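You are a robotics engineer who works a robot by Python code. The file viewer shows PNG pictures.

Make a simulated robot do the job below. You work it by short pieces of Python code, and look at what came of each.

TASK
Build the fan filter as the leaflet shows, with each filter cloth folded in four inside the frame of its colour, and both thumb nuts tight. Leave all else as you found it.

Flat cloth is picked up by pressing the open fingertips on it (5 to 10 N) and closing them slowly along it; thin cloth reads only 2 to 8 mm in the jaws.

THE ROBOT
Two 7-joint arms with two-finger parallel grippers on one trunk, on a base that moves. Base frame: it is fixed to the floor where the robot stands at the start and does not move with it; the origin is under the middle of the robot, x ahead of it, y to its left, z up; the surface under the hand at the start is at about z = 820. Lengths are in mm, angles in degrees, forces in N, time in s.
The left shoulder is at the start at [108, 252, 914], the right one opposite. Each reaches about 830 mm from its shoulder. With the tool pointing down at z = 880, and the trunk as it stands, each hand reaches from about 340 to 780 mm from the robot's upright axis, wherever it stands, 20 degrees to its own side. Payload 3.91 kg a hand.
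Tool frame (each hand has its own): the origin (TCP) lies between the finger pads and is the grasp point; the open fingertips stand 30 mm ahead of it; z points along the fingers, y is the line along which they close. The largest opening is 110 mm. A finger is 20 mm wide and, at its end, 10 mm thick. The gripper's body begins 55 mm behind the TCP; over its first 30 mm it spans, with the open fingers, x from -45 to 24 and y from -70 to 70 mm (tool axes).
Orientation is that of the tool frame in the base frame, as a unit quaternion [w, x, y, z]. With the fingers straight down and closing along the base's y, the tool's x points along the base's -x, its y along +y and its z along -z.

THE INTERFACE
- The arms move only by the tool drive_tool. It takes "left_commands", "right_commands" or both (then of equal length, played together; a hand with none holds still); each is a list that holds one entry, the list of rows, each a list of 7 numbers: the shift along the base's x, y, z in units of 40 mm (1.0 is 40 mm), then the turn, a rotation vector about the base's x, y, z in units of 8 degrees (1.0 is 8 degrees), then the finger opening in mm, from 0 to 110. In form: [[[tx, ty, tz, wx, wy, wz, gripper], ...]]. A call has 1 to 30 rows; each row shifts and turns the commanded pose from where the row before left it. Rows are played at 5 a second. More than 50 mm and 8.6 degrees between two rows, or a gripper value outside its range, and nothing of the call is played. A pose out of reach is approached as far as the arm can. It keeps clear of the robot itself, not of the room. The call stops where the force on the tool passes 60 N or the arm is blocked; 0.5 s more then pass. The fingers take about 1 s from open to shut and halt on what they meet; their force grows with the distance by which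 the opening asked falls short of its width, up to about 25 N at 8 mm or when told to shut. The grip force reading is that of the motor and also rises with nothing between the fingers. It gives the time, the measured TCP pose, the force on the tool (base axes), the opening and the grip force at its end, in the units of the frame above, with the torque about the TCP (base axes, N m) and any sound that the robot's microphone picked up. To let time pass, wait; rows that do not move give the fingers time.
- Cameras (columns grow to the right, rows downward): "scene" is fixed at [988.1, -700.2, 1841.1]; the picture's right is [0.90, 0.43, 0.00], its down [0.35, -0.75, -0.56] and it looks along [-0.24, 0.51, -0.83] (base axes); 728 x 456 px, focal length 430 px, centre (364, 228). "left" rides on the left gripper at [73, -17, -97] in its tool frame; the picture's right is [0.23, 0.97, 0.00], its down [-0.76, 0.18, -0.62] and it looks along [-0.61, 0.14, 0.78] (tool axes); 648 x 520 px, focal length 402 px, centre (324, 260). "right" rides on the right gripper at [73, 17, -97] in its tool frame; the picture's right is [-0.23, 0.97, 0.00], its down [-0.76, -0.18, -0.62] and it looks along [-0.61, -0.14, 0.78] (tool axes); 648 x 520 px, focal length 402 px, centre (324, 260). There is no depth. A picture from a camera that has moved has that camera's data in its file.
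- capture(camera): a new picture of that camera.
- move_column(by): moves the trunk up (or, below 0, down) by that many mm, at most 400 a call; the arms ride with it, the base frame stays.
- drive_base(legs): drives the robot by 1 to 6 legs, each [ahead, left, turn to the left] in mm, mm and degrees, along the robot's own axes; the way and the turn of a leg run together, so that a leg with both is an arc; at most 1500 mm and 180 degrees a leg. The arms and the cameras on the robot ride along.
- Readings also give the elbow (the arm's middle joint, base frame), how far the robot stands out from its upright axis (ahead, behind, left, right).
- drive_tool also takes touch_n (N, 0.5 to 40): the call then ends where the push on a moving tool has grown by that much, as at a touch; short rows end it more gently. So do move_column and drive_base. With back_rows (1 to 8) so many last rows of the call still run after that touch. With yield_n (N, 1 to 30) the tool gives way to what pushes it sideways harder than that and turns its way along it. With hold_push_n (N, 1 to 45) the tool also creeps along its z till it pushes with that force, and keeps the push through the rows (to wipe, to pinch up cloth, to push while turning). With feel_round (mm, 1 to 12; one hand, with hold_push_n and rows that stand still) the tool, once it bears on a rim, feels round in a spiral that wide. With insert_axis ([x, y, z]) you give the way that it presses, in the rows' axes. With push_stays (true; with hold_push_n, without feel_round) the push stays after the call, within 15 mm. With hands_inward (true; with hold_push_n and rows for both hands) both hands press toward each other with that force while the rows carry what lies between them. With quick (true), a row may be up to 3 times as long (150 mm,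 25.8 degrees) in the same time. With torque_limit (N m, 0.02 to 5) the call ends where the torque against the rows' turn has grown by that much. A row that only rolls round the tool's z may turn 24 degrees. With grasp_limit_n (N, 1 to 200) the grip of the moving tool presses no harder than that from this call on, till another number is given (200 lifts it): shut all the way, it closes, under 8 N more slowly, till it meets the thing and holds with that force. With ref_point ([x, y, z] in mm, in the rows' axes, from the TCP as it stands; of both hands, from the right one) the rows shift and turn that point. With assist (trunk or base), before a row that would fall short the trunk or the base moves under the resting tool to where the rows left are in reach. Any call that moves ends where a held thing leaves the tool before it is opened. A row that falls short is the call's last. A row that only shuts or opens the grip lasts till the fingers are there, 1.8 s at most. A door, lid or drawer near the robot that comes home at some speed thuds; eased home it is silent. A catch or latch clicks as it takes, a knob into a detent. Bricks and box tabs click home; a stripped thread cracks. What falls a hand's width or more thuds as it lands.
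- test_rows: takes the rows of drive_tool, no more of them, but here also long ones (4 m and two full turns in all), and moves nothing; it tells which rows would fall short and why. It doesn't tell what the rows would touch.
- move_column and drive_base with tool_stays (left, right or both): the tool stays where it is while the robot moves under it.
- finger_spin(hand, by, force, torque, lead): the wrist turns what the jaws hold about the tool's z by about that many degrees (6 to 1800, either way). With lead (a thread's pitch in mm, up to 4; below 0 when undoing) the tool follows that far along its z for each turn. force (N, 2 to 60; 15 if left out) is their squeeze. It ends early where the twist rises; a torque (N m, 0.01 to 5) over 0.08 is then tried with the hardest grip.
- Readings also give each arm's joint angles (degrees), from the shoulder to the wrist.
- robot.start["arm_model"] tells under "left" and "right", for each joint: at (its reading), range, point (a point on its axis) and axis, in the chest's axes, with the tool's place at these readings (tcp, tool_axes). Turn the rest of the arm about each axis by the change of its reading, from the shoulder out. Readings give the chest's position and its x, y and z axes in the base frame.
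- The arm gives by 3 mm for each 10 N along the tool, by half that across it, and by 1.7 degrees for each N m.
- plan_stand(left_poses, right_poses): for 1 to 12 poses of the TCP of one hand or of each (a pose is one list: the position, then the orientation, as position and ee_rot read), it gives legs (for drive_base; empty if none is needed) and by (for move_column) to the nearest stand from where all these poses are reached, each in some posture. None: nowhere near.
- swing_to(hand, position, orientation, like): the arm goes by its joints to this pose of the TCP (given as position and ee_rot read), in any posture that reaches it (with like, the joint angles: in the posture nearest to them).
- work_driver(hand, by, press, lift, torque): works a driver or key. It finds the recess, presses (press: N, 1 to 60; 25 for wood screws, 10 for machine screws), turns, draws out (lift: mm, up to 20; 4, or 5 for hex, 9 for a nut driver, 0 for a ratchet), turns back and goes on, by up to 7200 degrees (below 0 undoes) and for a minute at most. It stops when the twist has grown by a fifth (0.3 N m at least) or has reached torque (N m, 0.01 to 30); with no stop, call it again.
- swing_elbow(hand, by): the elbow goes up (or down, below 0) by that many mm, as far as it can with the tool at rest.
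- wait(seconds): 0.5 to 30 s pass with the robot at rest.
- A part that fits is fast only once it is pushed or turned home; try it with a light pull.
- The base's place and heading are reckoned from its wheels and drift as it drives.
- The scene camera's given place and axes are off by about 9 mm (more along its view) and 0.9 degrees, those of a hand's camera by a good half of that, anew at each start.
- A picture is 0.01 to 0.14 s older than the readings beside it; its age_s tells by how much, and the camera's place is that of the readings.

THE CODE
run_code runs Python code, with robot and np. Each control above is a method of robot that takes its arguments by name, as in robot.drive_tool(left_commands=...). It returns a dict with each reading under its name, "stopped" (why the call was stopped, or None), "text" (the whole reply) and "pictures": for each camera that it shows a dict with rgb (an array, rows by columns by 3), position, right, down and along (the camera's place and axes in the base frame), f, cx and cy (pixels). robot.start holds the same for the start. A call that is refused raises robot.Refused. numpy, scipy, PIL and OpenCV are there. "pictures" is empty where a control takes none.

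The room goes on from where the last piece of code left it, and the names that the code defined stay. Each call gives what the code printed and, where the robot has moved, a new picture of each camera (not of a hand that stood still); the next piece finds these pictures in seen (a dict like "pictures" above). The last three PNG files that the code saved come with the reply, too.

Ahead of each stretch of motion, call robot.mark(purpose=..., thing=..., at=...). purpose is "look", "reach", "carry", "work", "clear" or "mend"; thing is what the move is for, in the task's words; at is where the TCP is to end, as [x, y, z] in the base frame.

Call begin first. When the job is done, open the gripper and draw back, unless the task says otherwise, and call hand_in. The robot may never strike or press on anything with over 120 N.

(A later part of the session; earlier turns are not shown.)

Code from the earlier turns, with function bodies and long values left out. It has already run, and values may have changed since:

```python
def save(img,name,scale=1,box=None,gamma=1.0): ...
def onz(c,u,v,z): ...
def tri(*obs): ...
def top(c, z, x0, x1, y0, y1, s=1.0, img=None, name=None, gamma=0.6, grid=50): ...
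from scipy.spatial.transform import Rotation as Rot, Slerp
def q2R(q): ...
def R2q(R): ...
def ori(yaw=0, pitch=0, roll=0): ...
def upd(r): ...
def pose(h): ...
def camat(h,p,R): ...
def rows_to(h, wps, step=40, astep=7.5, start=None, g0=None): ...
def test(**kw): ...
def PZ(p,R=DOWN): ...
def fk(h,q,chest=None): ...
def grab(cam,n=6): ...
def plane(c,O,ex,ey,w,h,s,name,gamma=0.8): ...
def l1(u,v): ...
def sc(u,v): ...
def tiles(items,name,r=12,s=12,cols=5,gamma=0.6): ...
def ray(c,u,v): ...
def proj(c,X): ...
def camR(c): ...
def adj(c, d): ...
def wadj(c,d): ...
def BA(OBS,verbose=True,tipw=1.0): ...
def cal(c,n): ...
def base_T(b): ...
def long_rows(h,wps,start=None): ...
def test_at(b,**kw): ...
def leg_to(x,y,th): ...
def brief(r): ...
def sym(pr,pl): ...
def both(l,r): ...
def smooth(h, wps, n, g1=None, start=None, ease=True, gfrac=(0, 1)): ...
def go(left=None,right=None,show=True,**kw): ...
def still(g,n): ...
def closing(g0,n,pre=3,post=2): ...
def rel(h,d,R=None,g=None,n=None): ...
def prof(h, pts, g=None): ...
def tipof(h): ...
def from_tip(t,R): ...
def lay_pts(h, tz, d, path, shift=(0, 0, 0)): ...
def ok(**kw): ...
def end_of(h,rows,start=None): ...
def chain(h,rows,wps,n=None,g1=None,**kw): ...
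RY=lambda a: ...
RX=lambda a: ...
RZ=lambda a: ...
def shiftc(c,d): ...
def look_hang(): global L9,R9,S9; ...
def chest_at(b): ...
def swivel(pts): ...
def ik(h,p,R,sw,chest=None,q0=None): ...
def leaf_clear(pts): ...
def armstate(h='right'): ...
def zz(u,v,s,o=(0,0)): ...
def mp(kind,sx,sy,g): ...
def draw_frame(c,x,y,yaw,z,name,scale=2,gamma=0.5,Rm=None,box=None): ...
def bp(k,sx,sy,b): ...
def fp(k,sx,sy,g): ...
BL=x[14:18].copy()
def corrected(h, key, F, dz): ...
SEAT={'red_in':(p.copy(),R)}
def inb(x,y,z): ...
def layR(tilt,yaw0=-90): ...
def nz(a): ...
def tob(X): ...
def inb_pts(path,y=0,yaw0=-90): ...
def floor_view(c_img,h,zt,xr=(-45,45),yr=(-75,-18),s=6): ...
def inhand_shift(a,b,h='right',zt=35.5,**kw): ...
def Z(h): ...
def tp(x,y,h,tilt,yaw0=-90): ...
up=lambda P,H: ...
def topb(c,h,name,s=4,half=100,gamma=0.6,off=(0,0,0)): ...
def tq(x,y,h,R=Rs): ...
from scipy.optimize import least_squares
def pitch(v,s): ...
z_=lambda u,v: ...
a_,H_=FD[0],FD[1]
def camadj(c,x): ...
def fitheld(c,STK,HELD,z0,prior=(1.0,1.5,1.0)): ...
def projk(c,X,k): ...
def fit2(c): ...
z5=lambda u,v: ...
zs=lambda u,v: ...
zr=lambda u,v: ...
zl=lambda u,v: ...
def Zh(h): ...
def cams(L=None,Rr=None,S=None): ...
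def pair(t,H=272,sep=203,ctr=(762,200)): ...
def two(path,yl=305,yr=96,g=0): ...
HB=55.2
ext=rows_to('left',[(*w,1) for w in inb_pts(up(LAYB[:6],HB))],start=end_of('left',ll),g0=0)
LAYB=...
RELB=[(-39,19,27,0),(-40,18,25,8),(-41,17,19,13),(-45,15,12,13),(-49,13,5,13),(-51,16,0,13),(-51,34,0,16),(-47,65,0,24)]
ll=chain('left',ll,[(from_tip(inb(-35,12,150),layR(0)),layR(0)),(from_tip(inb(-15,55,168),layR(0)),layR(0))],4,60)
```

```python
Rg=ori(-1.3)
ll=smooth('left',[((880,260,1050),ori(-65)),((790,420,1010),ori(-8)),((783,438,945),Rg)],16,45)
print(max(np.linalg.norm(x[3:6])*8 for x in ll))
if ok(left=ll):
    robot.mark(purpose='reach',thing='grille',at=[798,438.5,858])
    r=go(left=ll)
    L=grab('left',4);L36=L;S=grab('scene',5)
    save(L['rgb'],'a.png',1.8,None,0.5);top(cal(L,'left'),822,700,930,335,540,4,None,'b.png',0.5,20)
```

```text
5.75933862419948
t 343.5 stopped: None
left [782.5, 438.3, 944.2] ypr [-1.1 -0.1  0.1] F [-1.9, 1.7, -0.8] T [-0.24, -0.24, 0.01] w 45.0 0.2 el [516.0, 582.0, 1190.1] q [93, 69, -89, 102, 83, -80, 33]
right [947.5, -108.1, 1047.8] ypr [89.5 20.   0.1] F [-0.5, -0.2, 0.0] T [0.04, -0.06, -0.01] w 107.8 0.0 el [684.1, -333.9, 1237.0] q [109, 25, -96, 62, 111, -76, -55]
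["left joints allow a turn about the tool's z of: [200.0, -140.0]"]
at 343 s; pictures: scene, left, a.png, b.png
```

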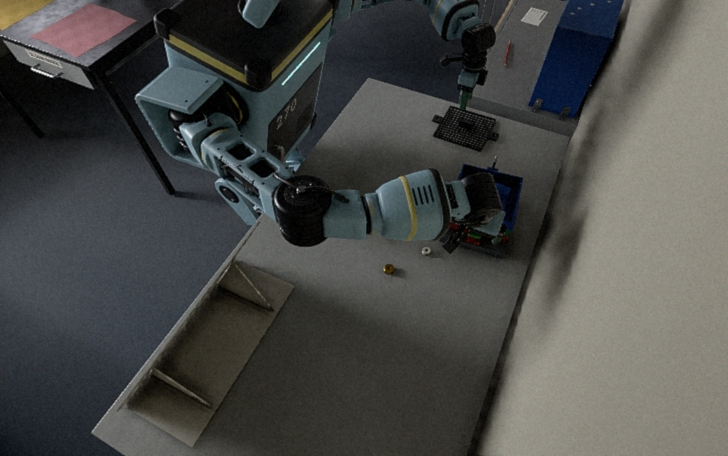

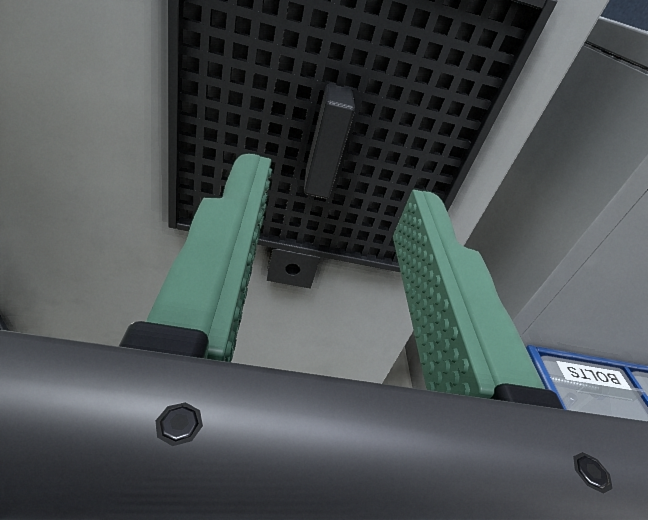

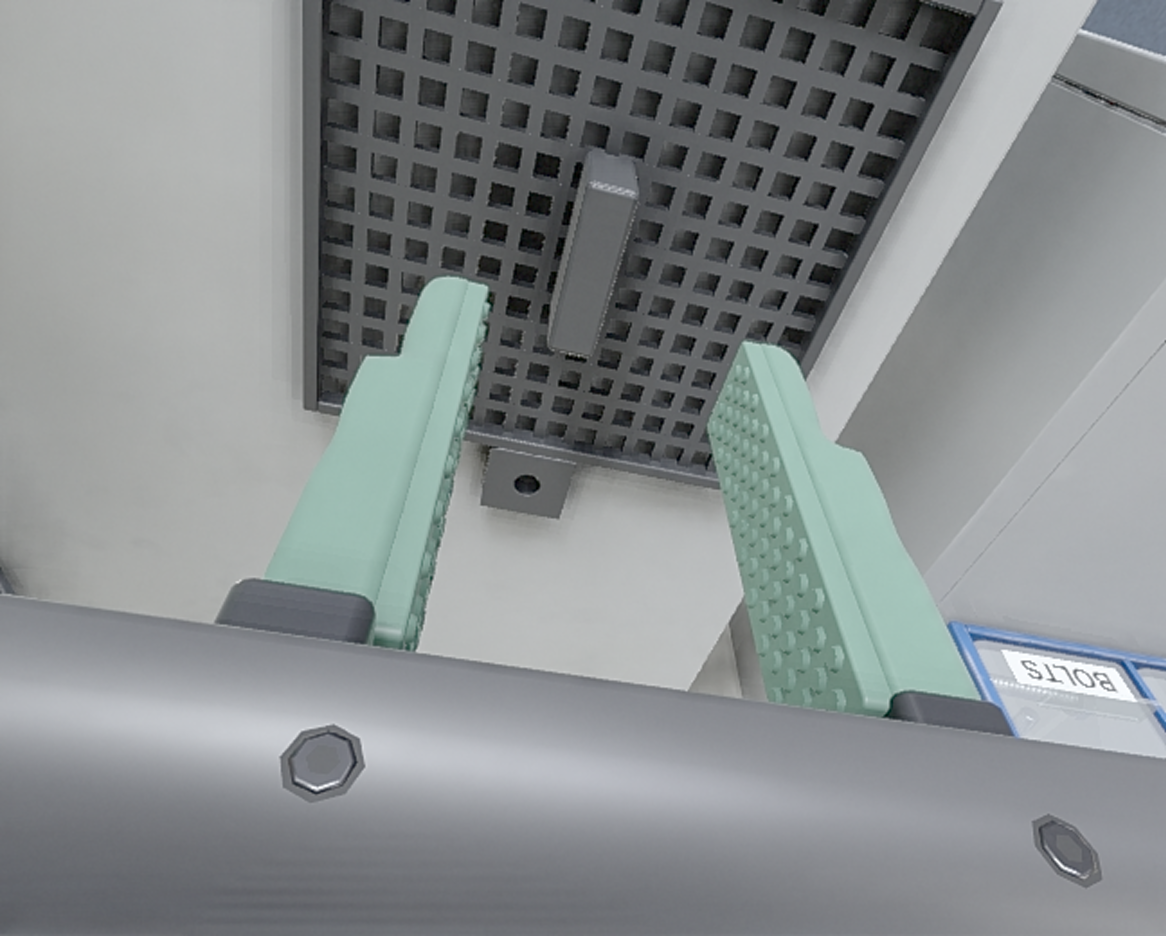

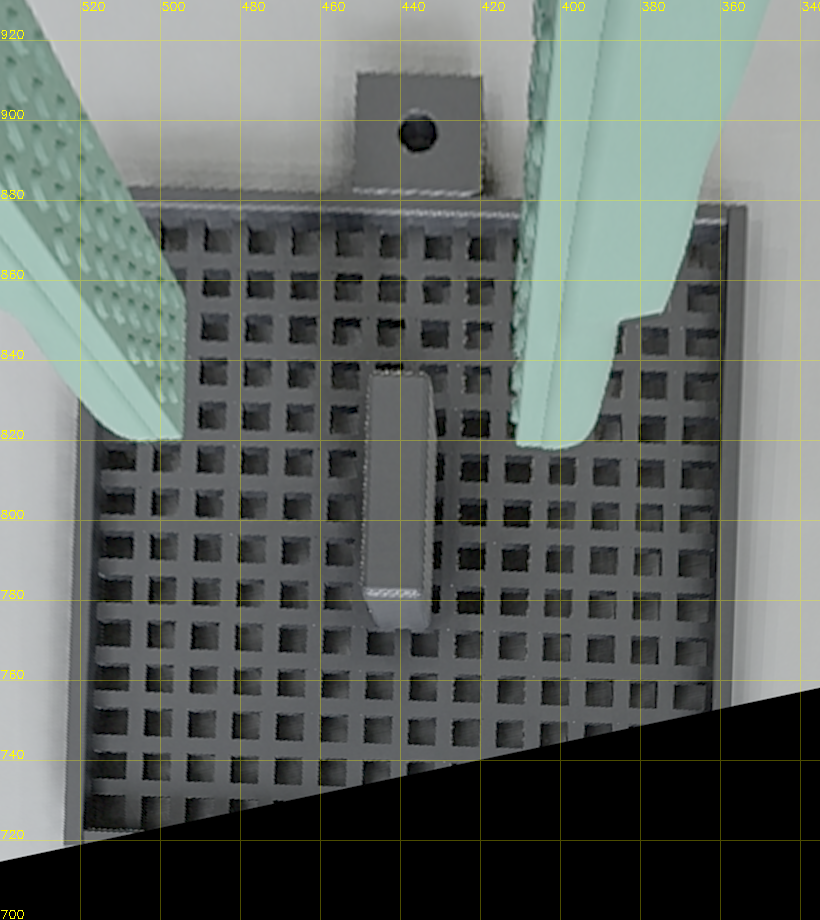

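```python
Rg=ori(-1.8)
ll=smooth('left',[((796,438.7,915),Rg),((798.5,438.7,890),Rg),((798.5,438.7,857),Rg)],5,30)
if ok(left=ll):
    r=go(left=ll,show=False);print(r['left_position'],r['left_ft_force'],r['stopped'])
    if r['stopped'] is None and abs(r['left_ft_force'][2])<4:
        r=go(left=still(0,1))
    L=grab('left',4);L37=L
    save(L['rgb'],'a.png',1.8,None,0.5)
```

```text
[798.5, 438.7, 857.1] [-1.7, 1.7, -1.2] None
t 345.7 stopped: None
left [798.5, 438.4, 857.4] ypr [-1.7 -0.   0.2] F [-1.7, 1.7, -0.9] T [-0.25, -0.22, 0.0] w 13.3 25.3 el [540.0, 564.0, 1159.1] q [86, 63, -93, 92, 79, -70, 30]
right [947.4, -108.1, 1047.6] ypr [89.6 20.   0.1] F [-0.4, -0.2, -0.3] T [0.05, -0.05, -0.01] w 107.8 0.1 el [684.1, -333.9, 1237.0] q [109, 25, -96, 62, 111, -76, -55]
['left_mean force: [-1.39, 1.62, -0.78]', 'right_mean force: [-0.35, -0.24, 0.13]', "left joints allow a turn about the tool's z of: [200.0, -140.0]"]
at 346 s; pictures: scene, left, a.png
```

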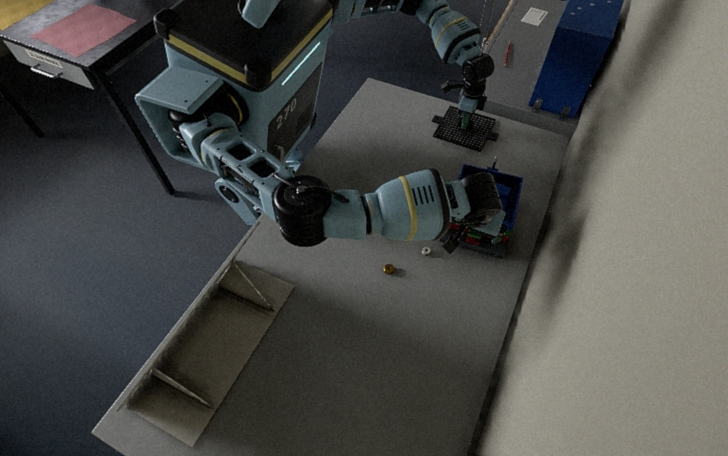

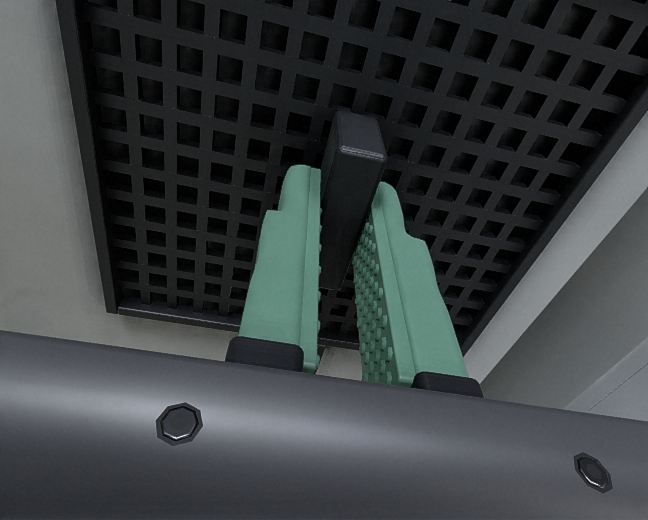

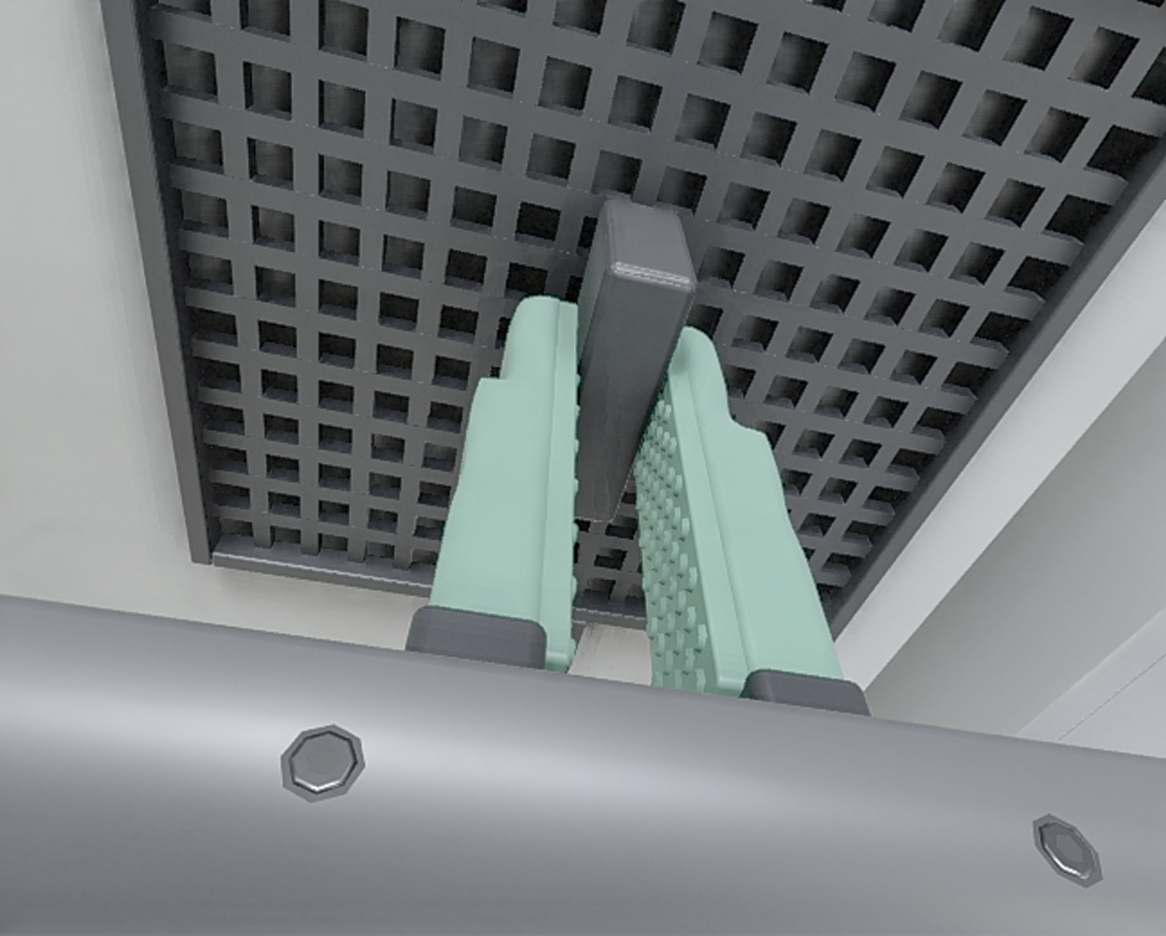

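```python
p,R=pose('left');Rb=layR(0);hov=np.array([946.6,98.6,1023])
ll=prof('left',[(p+[0,0,4],R),(p+[0,0,16],R)],0)
ll=chain('left',ll,[(p+[0,-5,130],ori(-6)),(p+[10,-40,215],ori(-25)),((900,230,1055),ori(-75)),((946,115,1040),Rb),(hov,Rb)],18,0)
for i in range(1,len(ll)+1,2):
    q,Q=end_of('left',ll[:i]);print(q.round(),end=' ')
print(max(np.linalg.norm(x[3:6])*8 for x in ll))
if ok(left=ll):
    robot.mark(purpose='carry',thing='grille',at=[946.6,98.6,970])
    r=go(left=ll)
    L=grab('left',4);Rr=grab('right',8);S=grab('scene',6);L38,R38,S38=L,Rr,S
    save(Rr['rgb'],'a.png',3.5,(190,120,490,370),0.45);save(S['rgb'],'b.png',7,(430,110,560,260),0.5)
    save(L['rgb'],'c.png',1.6,None,0.5)
```

```text
[798. 438. 861.] [799. 437. 892.] [804. 423. 956.] [ 817.  392. 1000.] [ 834.  356. 1024.] [ 853.  316. 1037.] [ 874.  271. 1044.] [ 898.  220. 1045.] [ 924.  161. 1041.] [ 944.  108. 1029.] 5.706615219617743
t 350.2 stopped: None
left [947.3, 98.7, 1022.8] ypr [-85.1  -0.2  -0.3] F [0.3, -0.1, -1.0] T [0.01, 0.03, -0.01] w 13.3 25.4 el [704.8, 288.0, 1211.1] q [103, 6, -87, 50, 86, -91, -41]
right [947.6, -108.0, 1047.7] ypr [89.6 20.   0.1] F [-0.5, -0.4, -0.1] T [0.07, -0.07, -0.02] w 107.8 0.0 el [683.9, -333.9, 1238.0] q [109, 25, -96, 62, 111, -76, -55]
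["left joints allow a turn about the tool's z of: [130.0, -210.0]"]
at 350 s; pictures: scene, left, a.png, b.png, c.png
```

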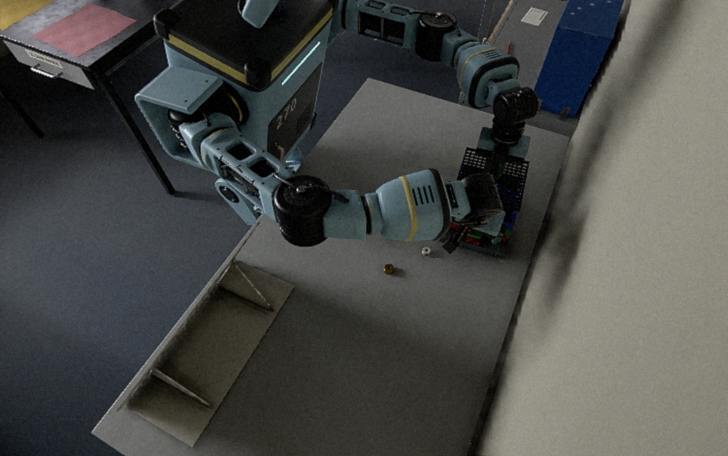

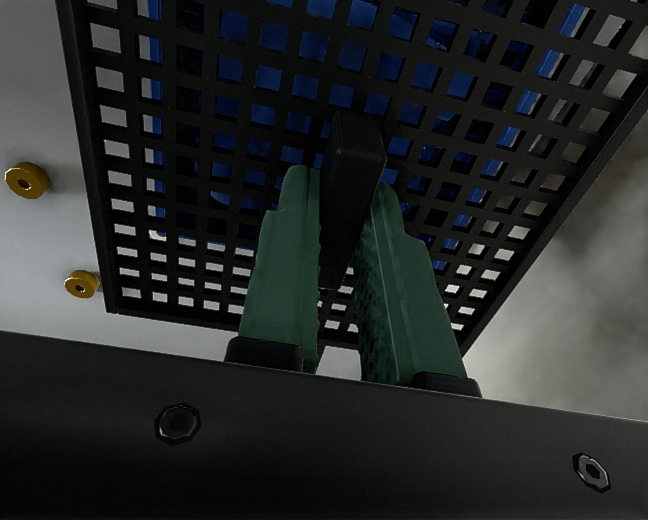

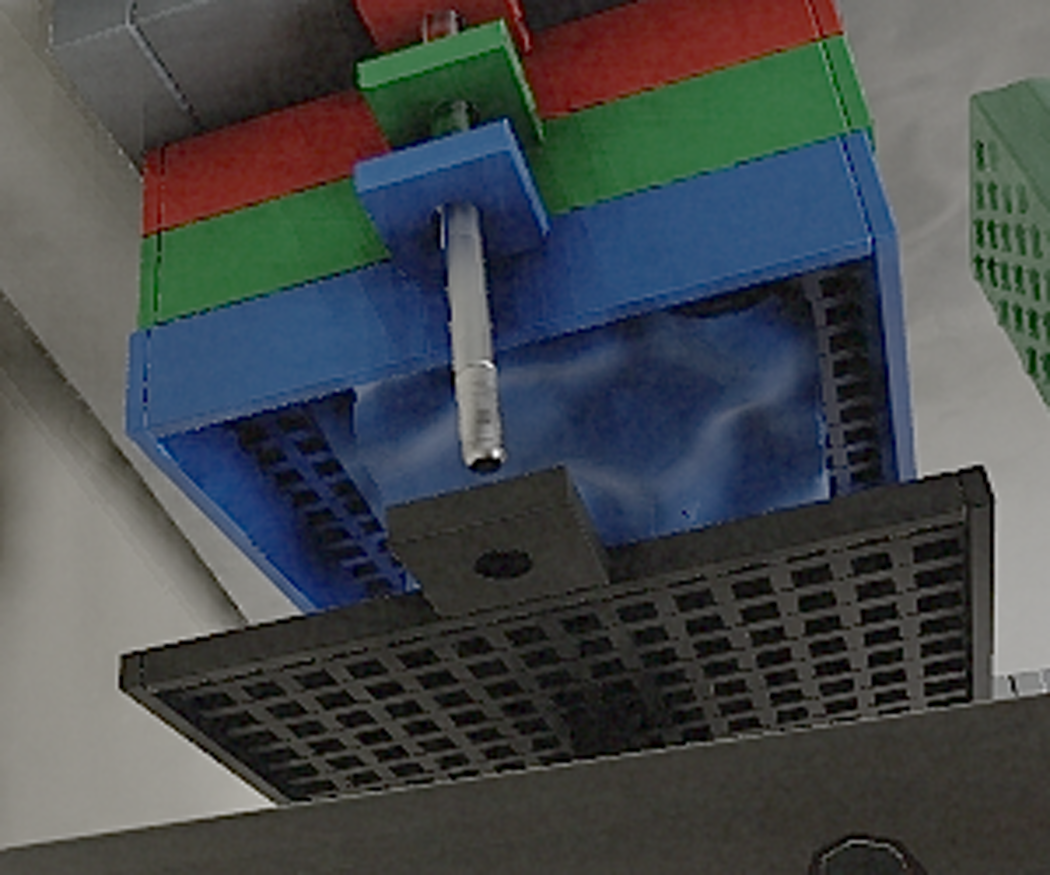

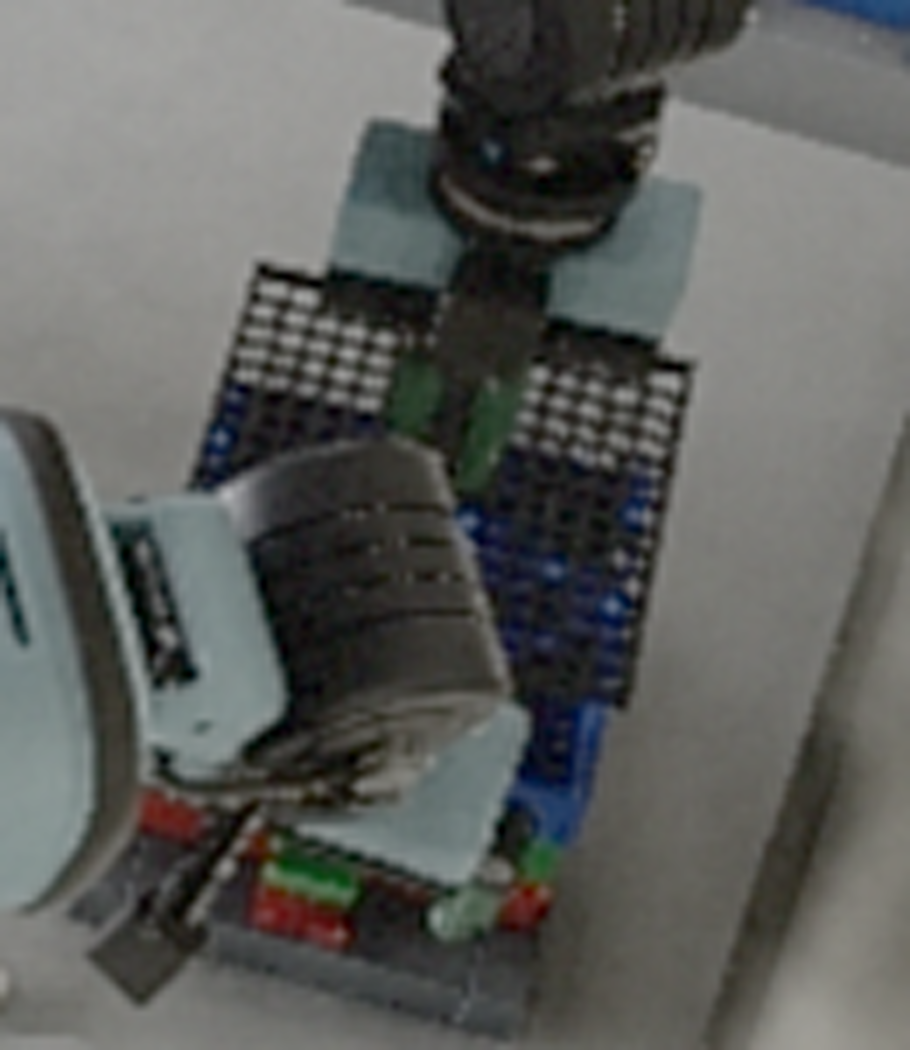

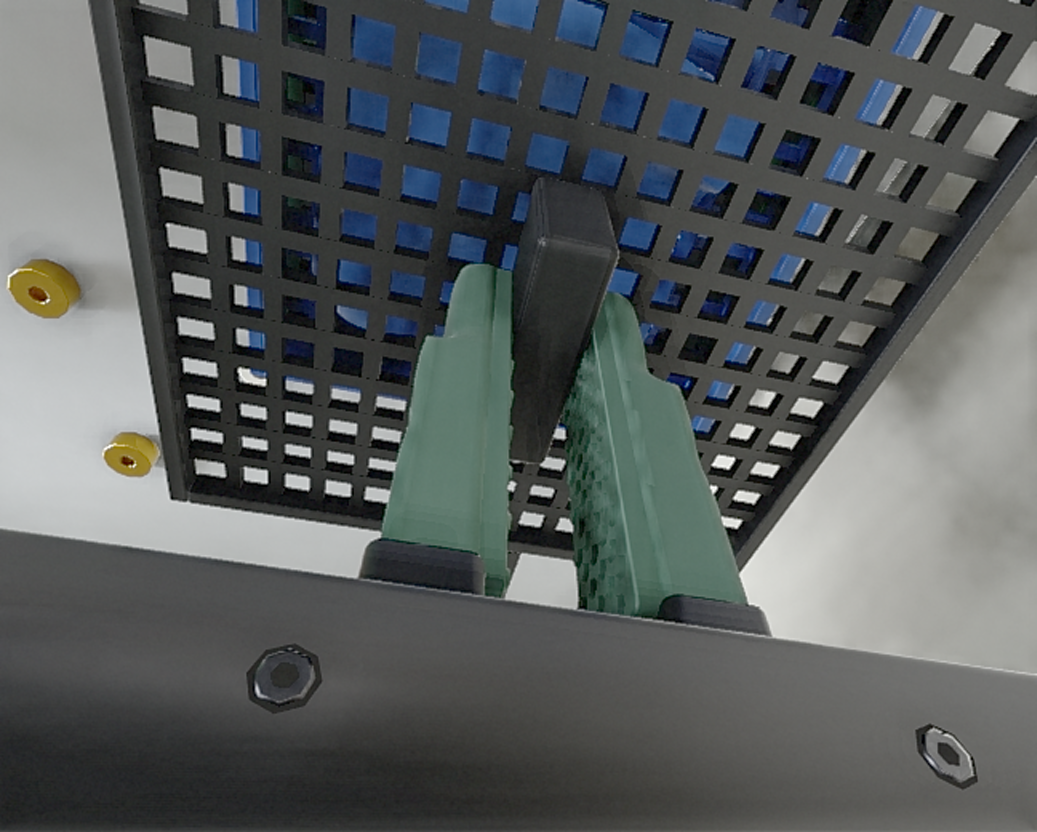

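```python
c=cal(R38,'right');z_=lambda u,v: zz(u,v,3.5,(190,120))
PK=[('gb+',141,238),('gb-',845,33),('bb+',131,334),('bb-',867,129),('bt+',125,433),('bt-',897,232),('tip',486,465),('beb+',355,165),('beb-',506,118),
('Gb+',121,656),('Gb-',985,464),('Gt+',119,687),('Gt-',994,498),('Geb+',386,507),('Geb-',564,464),('Get+',390,543),('Get-',573,500),('hole',503,564)]
tiles([(c,*z_(u,v),n) for n,u,v in PK],'a.png',r=7,s=14,cols=6,gamma=0.6)
print([(n,np.round(z_(u,v),1).tolist()) for n,u,v in PK])
```

```text
[('gb+', [229.9, 187.6]), ('gb-', [431.1, 129.1]), ('bb+', [227.1, 215.1]), ('bb-', [437.4, 156.5]), ('bt+', [225.4, 243.4]), ('bt-', [445.9, 185.9]), ('tip', [328.5, 252.5]), ('beb+', [291.1, 166.8]), ('beb-', [334.2, 153.4]), ('Gb+', [224.2, 307.1]), ('Gb-', [471.1, 252.2]), ('Gt+', [223.6, 315.9]), ('Gt-', [473.6, 261.9]), ('Geb+', [299.9, 264.5]), ('Geb-', [350.8, 252.2]), ('Get+', [301.1, 274.8]), ('Get-', [353.4, 262.5]), ('hole', [333.4, 280.8])]
at 350 s; pictures: a.png
```

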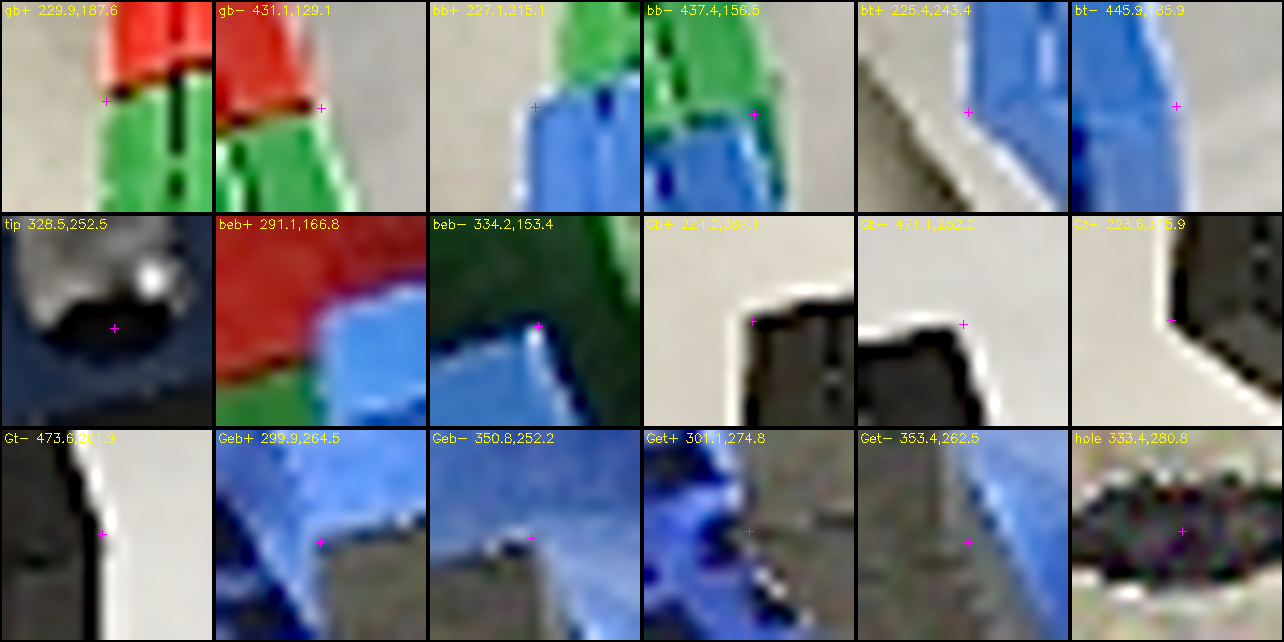

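```python
def fit3(c):
    H=27.6;ew=16.1;el=113.0
    def res(x):
        c2=camadj(c,x[:6]);F=x[6:12];bx,by,e,Hg,Hs,gx=x[12:18];o=[]
        S_=[((a_+gx,-a_,H),229.8,187.2),((-a_+gx,-a_,H),430.8,128.9),((a_+bx,-a_+by,2*H),226.7,214.8),((-a_+bx,-a_+by,2*H),437.3,156.5),((a_+bx,-a_+by,3*H),225.3,243.7),((-a_+bx,-a_+by,3*H),445.7,186.2),((0,-98.17,Hs),328.3,252.6),((ew+bx,-el+by,2*H),290.7,166.4),((-ew+bx,-el+by,2*H),334.4,153.3),
            ((a_+bx,a_+by,3*H),*zz(322,595,3.5,(210,150))),((-a_+bx,a_+by,3*H),*zz(853,487,3.5,(210,150)))]
        for P,u,v in S_: o+=list((proj(c2,inb(*P))-[u,v])/.4)
        Q=Rot.from_rotvec(np.radians(F[3:]))
        G=[((a_,-a_,0),223.5,306.8),((-a_,-a_,0),470.5,252.1),((a_,-a_,Hg),223.5,316.3),((-a_,-a_,Hg),473.6,262.5),((ew,-el,0),299.8,264.5),((-ew,-el,0),351.1,252.1),((ew,-el,e),300.8,275.0),((-ew,-el,e),353.0,262.5),((0,-98.17,e),333.2,281.0)]
        for P,u,v in G: o+=list((proj(c2,inb(*(Q.apply(P)+F[:3])))-[u,v])/.3)
        return np.r_[o,x[:3]/8,x[3:6]/.9,F[3:]/[.6,1,.7],bx/.8,by/.8,(e-7.5)/.7,(Hg-7.5)/1,(Hs-123)/2,gx/.8]
    s=least_squares(res,np.r_[np.zeros(6),0,0,138,0,0,0,0,0,7.5,7.5,123,0]);C=np.linalg.inv(s.jac.T@s.jac)
    print('cam',s.x[:6].round(2),'\nheld',s.x[6:12].round(2),'+-',np.sqrt(np.diag(C))[6:12].round(2),'dims',s.x[12:].round(2),'rms',np.sqrt(np.mean(s.fun**2)).round(2))
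    F=s.x[6:12];Q=Rot.from_rotvec(np.radians(F[3:]))
    for sy in(1,-1): print(' hole',sy,(Q.apply([0,sy*98.17,0])+F[:3]-[0,sy*98.17,s.x[16]]).round(2))
    print((s.fun[:40]*.35).round(1))
    return s
s=fit3(c)
cl=cal(L38,'left')
for nm,pts,z in [('grille near edge',[(92,3),(170,497)],1022.8-36),('grille far edge',[(1035,160),(740,570)],1022.8-36),('blue near rim inner',[(256,10),(262,335)],BL[2]+82.8)]:
    A_,B_=[tob(onz(cl,*zz(*q,1.6),z)) for q in pts];print(nm,A_.round(1),B_.round(1),np.degrees(np.arctan2(-(A_-B_)[0],(A_-B_)[1])).round(2))
```

```text
cam [ -3.23  -0.59 -14.29   0.74   0.25  -0.03] 
held [ -0.52   0.8  137.39   0.85  -0.26  -0.38] +- [0.35 0.46 0.61 0.33 0.15 0.15] dims [  0.92   0.51   7.32   7.33 123.13  -0.86] rms 0.89
 hole 1 [ 0.13  0.79 15.73]
 hole -1 [-1.17  0.81 12.79]
[ 0.1  0.2 -0.2 -0.1  0.1 -0.2 -0.6  0.1 -0.1 -0.4  0.2 -0.2 -0.  -0.   0.1  0.1  0.3  0.3 -0.7  0.1  0.7 -0.1  0.4 -0.1 -0.3  0.  -0.2  0.1  0.1 -0.1 -0.4 -0.   0.7
  0.1 -0.8  0.1  0.3  0.4  0.2 -0.5]
grille near edge [-82.6  37.2 144. ] [-83.2 -82.1 144. ] -0.26
grille far edge [ 82.4  50.6 144. ] [ 83.4 -74.3 144. ] 0.46
blue near rim inner [-76.5  29.7  82.8] [-77.1 -66.3  82.8] -0.36
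at 350 s; pictures: none, as the robot has not moved
```

```python
p,R=pose('left');p1=p+RZ(5).apply([0.4,-0.7,0]);R1=RZ(0.25)*R
pts=[(np.r_[p1[:2],z],R1) for z in (1019,1015,1011,1007,1003,999,994,989,984,979,975,972,969.5,967,965,963)]
r=go(left=prof('left',pts,0),touch_n=4)
Rr=grab('right',5);S=grab('scene',6);L=grab('left',3)
save(Rr['rgb'],'a.png',3.5,(190,120,490,370),0.45);save(S['rgb'],'b.png',7,(430,110,560,260),0.5);save(L['rgb'],'c.png',1.5,None,0.5)
```

```text
t 353.8 stopped: stopped in row 16 (left hand): the force on the tool changed by as much as was asked; the commanded pose now lies on the row's line, as far along as the tool got
left [947.4, 98.0, 969.2] ypr [-85.1   0.4  -0.4] F [0.3, -0.3, -0.1] T [-0.03, 0.01, 0.01] w 13.3 25.0 el [703.1, 283.8, 1184.0] q [99, 6, -89, 48, 85, -86, -42]
right [947.4, -108.1, 1047.6] ypr [89.6 20.   0.1] F [-0.8, -0.4, 0.0] T [0.06, -0.11, -0.03] w 107.8 0.1 el [684.1, -334.2, 1237.0] q [109, 25, -96, 62, 111, -76, -55]
["left joints allow a turn about the tool's z of: [130.0, -210.0]", "stopped in row 16 (left hand): the force on the tool changed by as much as was asked; the commanded pose now lies on the row's line, as far along as the tool got"]
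at 354 s; pictures: scene, left, a.png, b.png, c.png
```

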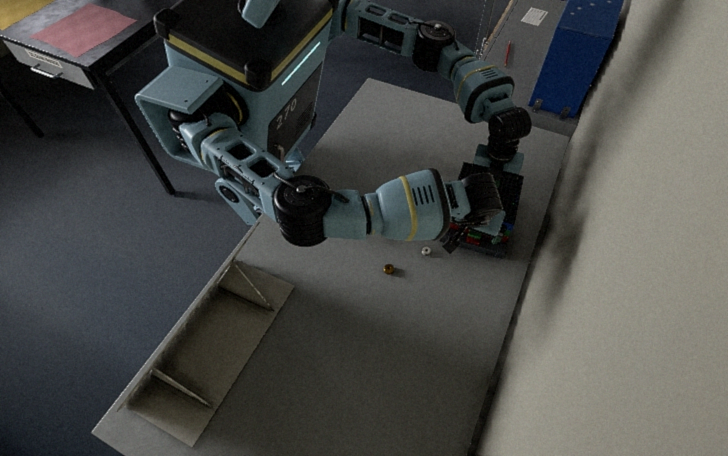

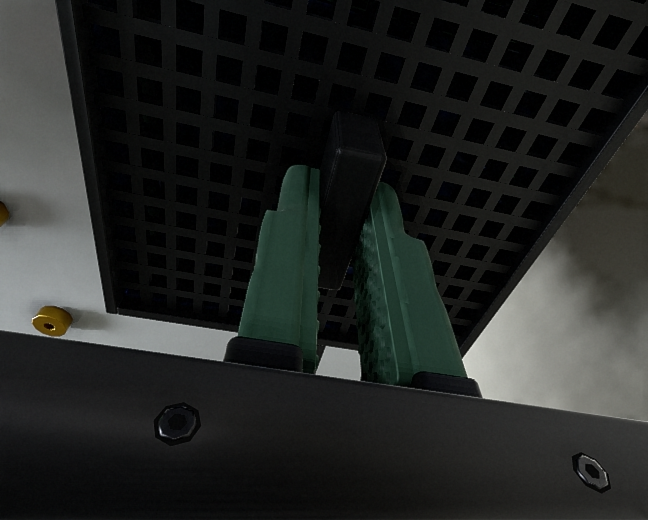

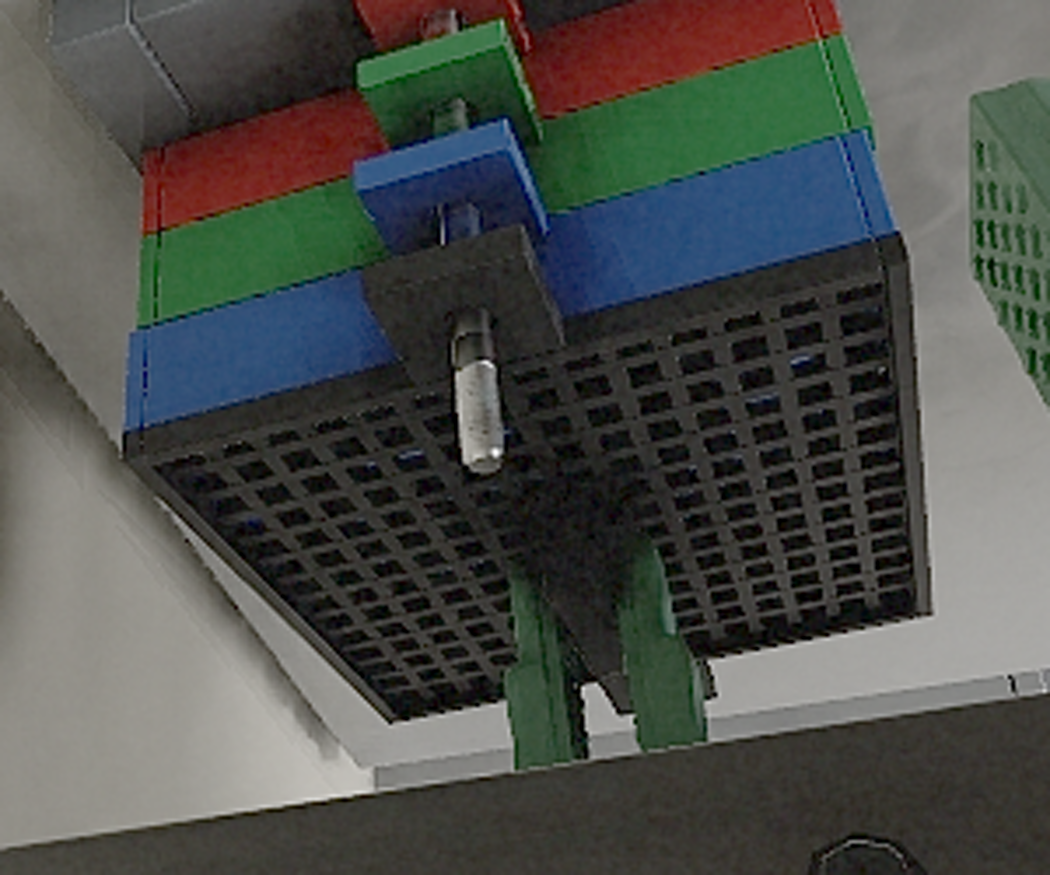

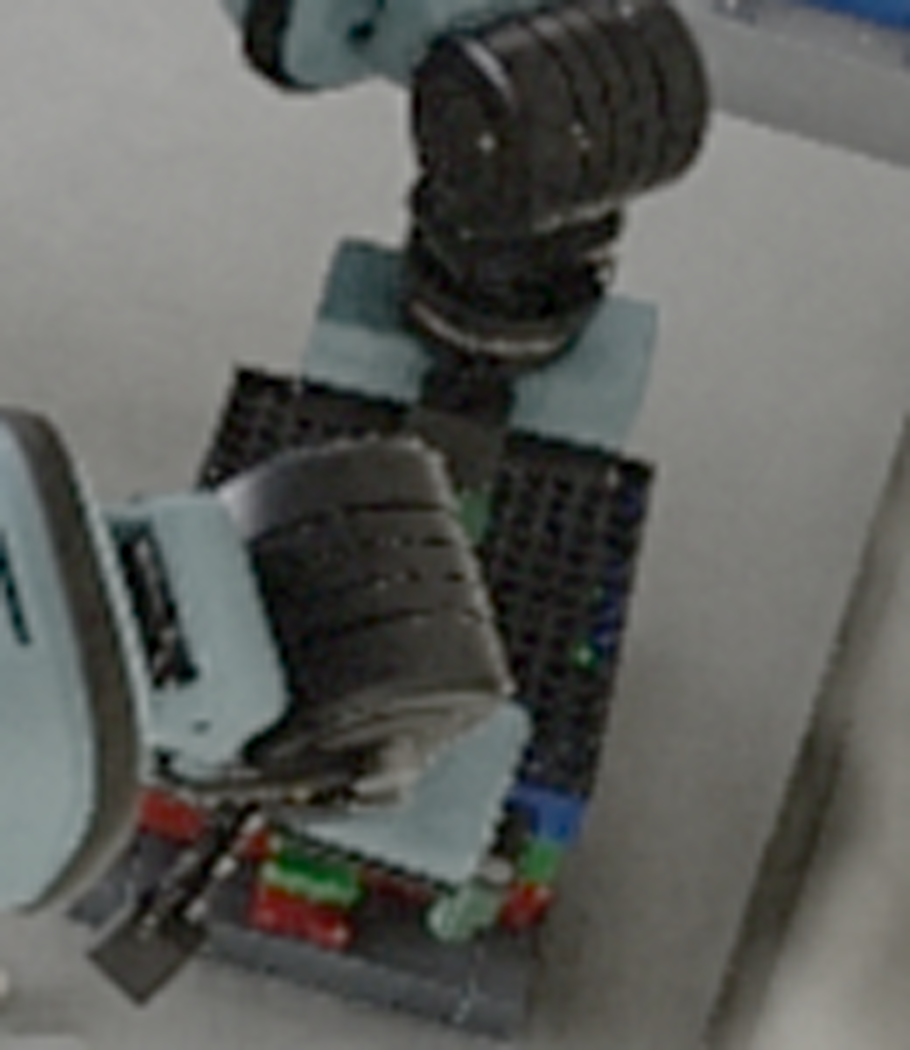

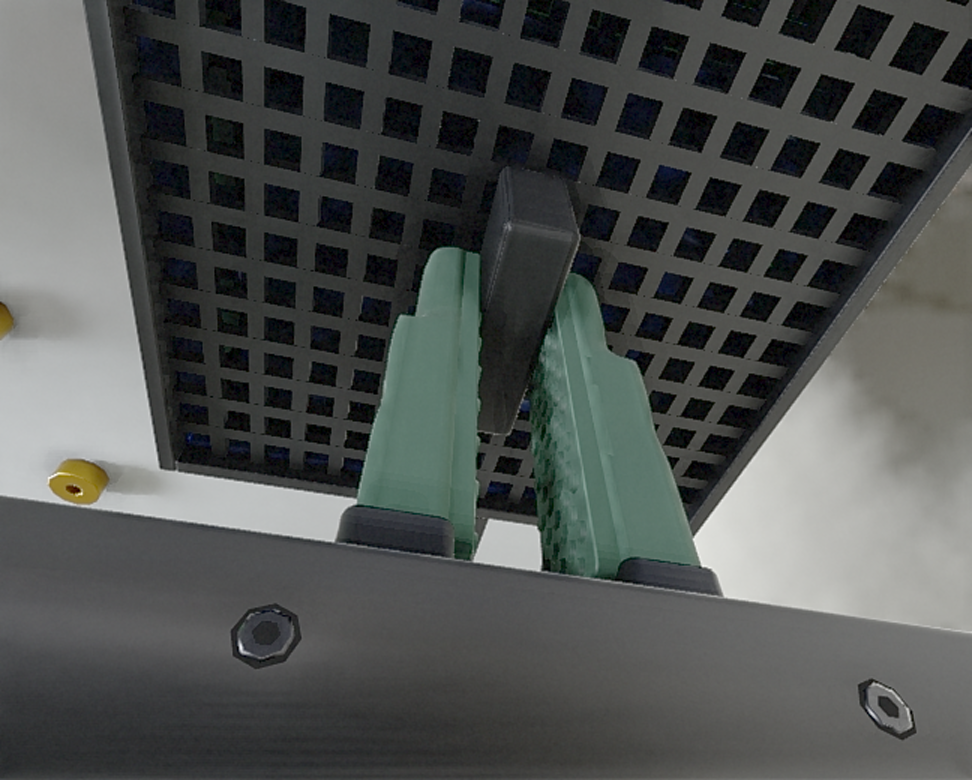

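```python
p,R=pose('left');SEAT['grille']=(p.copy(),R)
ll=prof('left',[(p,R,22),(p+[0,0,3],R,30),(p+[0,0,18],R,34)])
ll=chain('left',ll,[(p+[-10,0,75],R),((790,80,1035),ori(-88)),((678,56,985),ori(-90)),((672,52,905),ori(-90))],12,44)
rr=smooth('right',[((880,-95,1020),RX(8)*ori(90)),((854,-78,970),ori(90)),((854,-76,910),ori(90))],10,44)
b=both(ll,rr)
if ok(**b):
    robot.mark(purpose='reach',thing='spacers',at=[672,48,850])
    r=go(**b)
    L=grab('left',4);Rr=grab('right',6);S=grab('scene',4);L39,R39=L,Rr
    save(L['rgb'],'a.png',1.6,None,0.6);save(Rr['rgb'],'b.png',1.6,None,0.5)
```

```text
t 357.1 stopped: None
left [671.8, 52.2, 905.1] ypr [-89.5  -0.5   0.2] F [0.2, 0.0, 0.3] T [0.0, 0.02, 0.01] w 43.4 0.1 el [681.9, 357.0, 1125.1] q [89, 18, -96, 114, 70, -87, 8]
right [854.3, -75.9, 910.8] ypr [90.   0.1 -0.1] F [-0.4, -0.3, 0.0] T [0.04, -0.05, 0.02] w 44.1 0.1 el [690.2, -314.9, 1208.0] q [105, 21, -110, 83, 92, -69, -28]
["left joints allow a turn about the tool's z of: [180.0, -180.0]", "right joints allow a turn about the tool's z of: [200.0, -140.0]"]
at 357 s; pictures: scene, right, left, a.png, b.png
```

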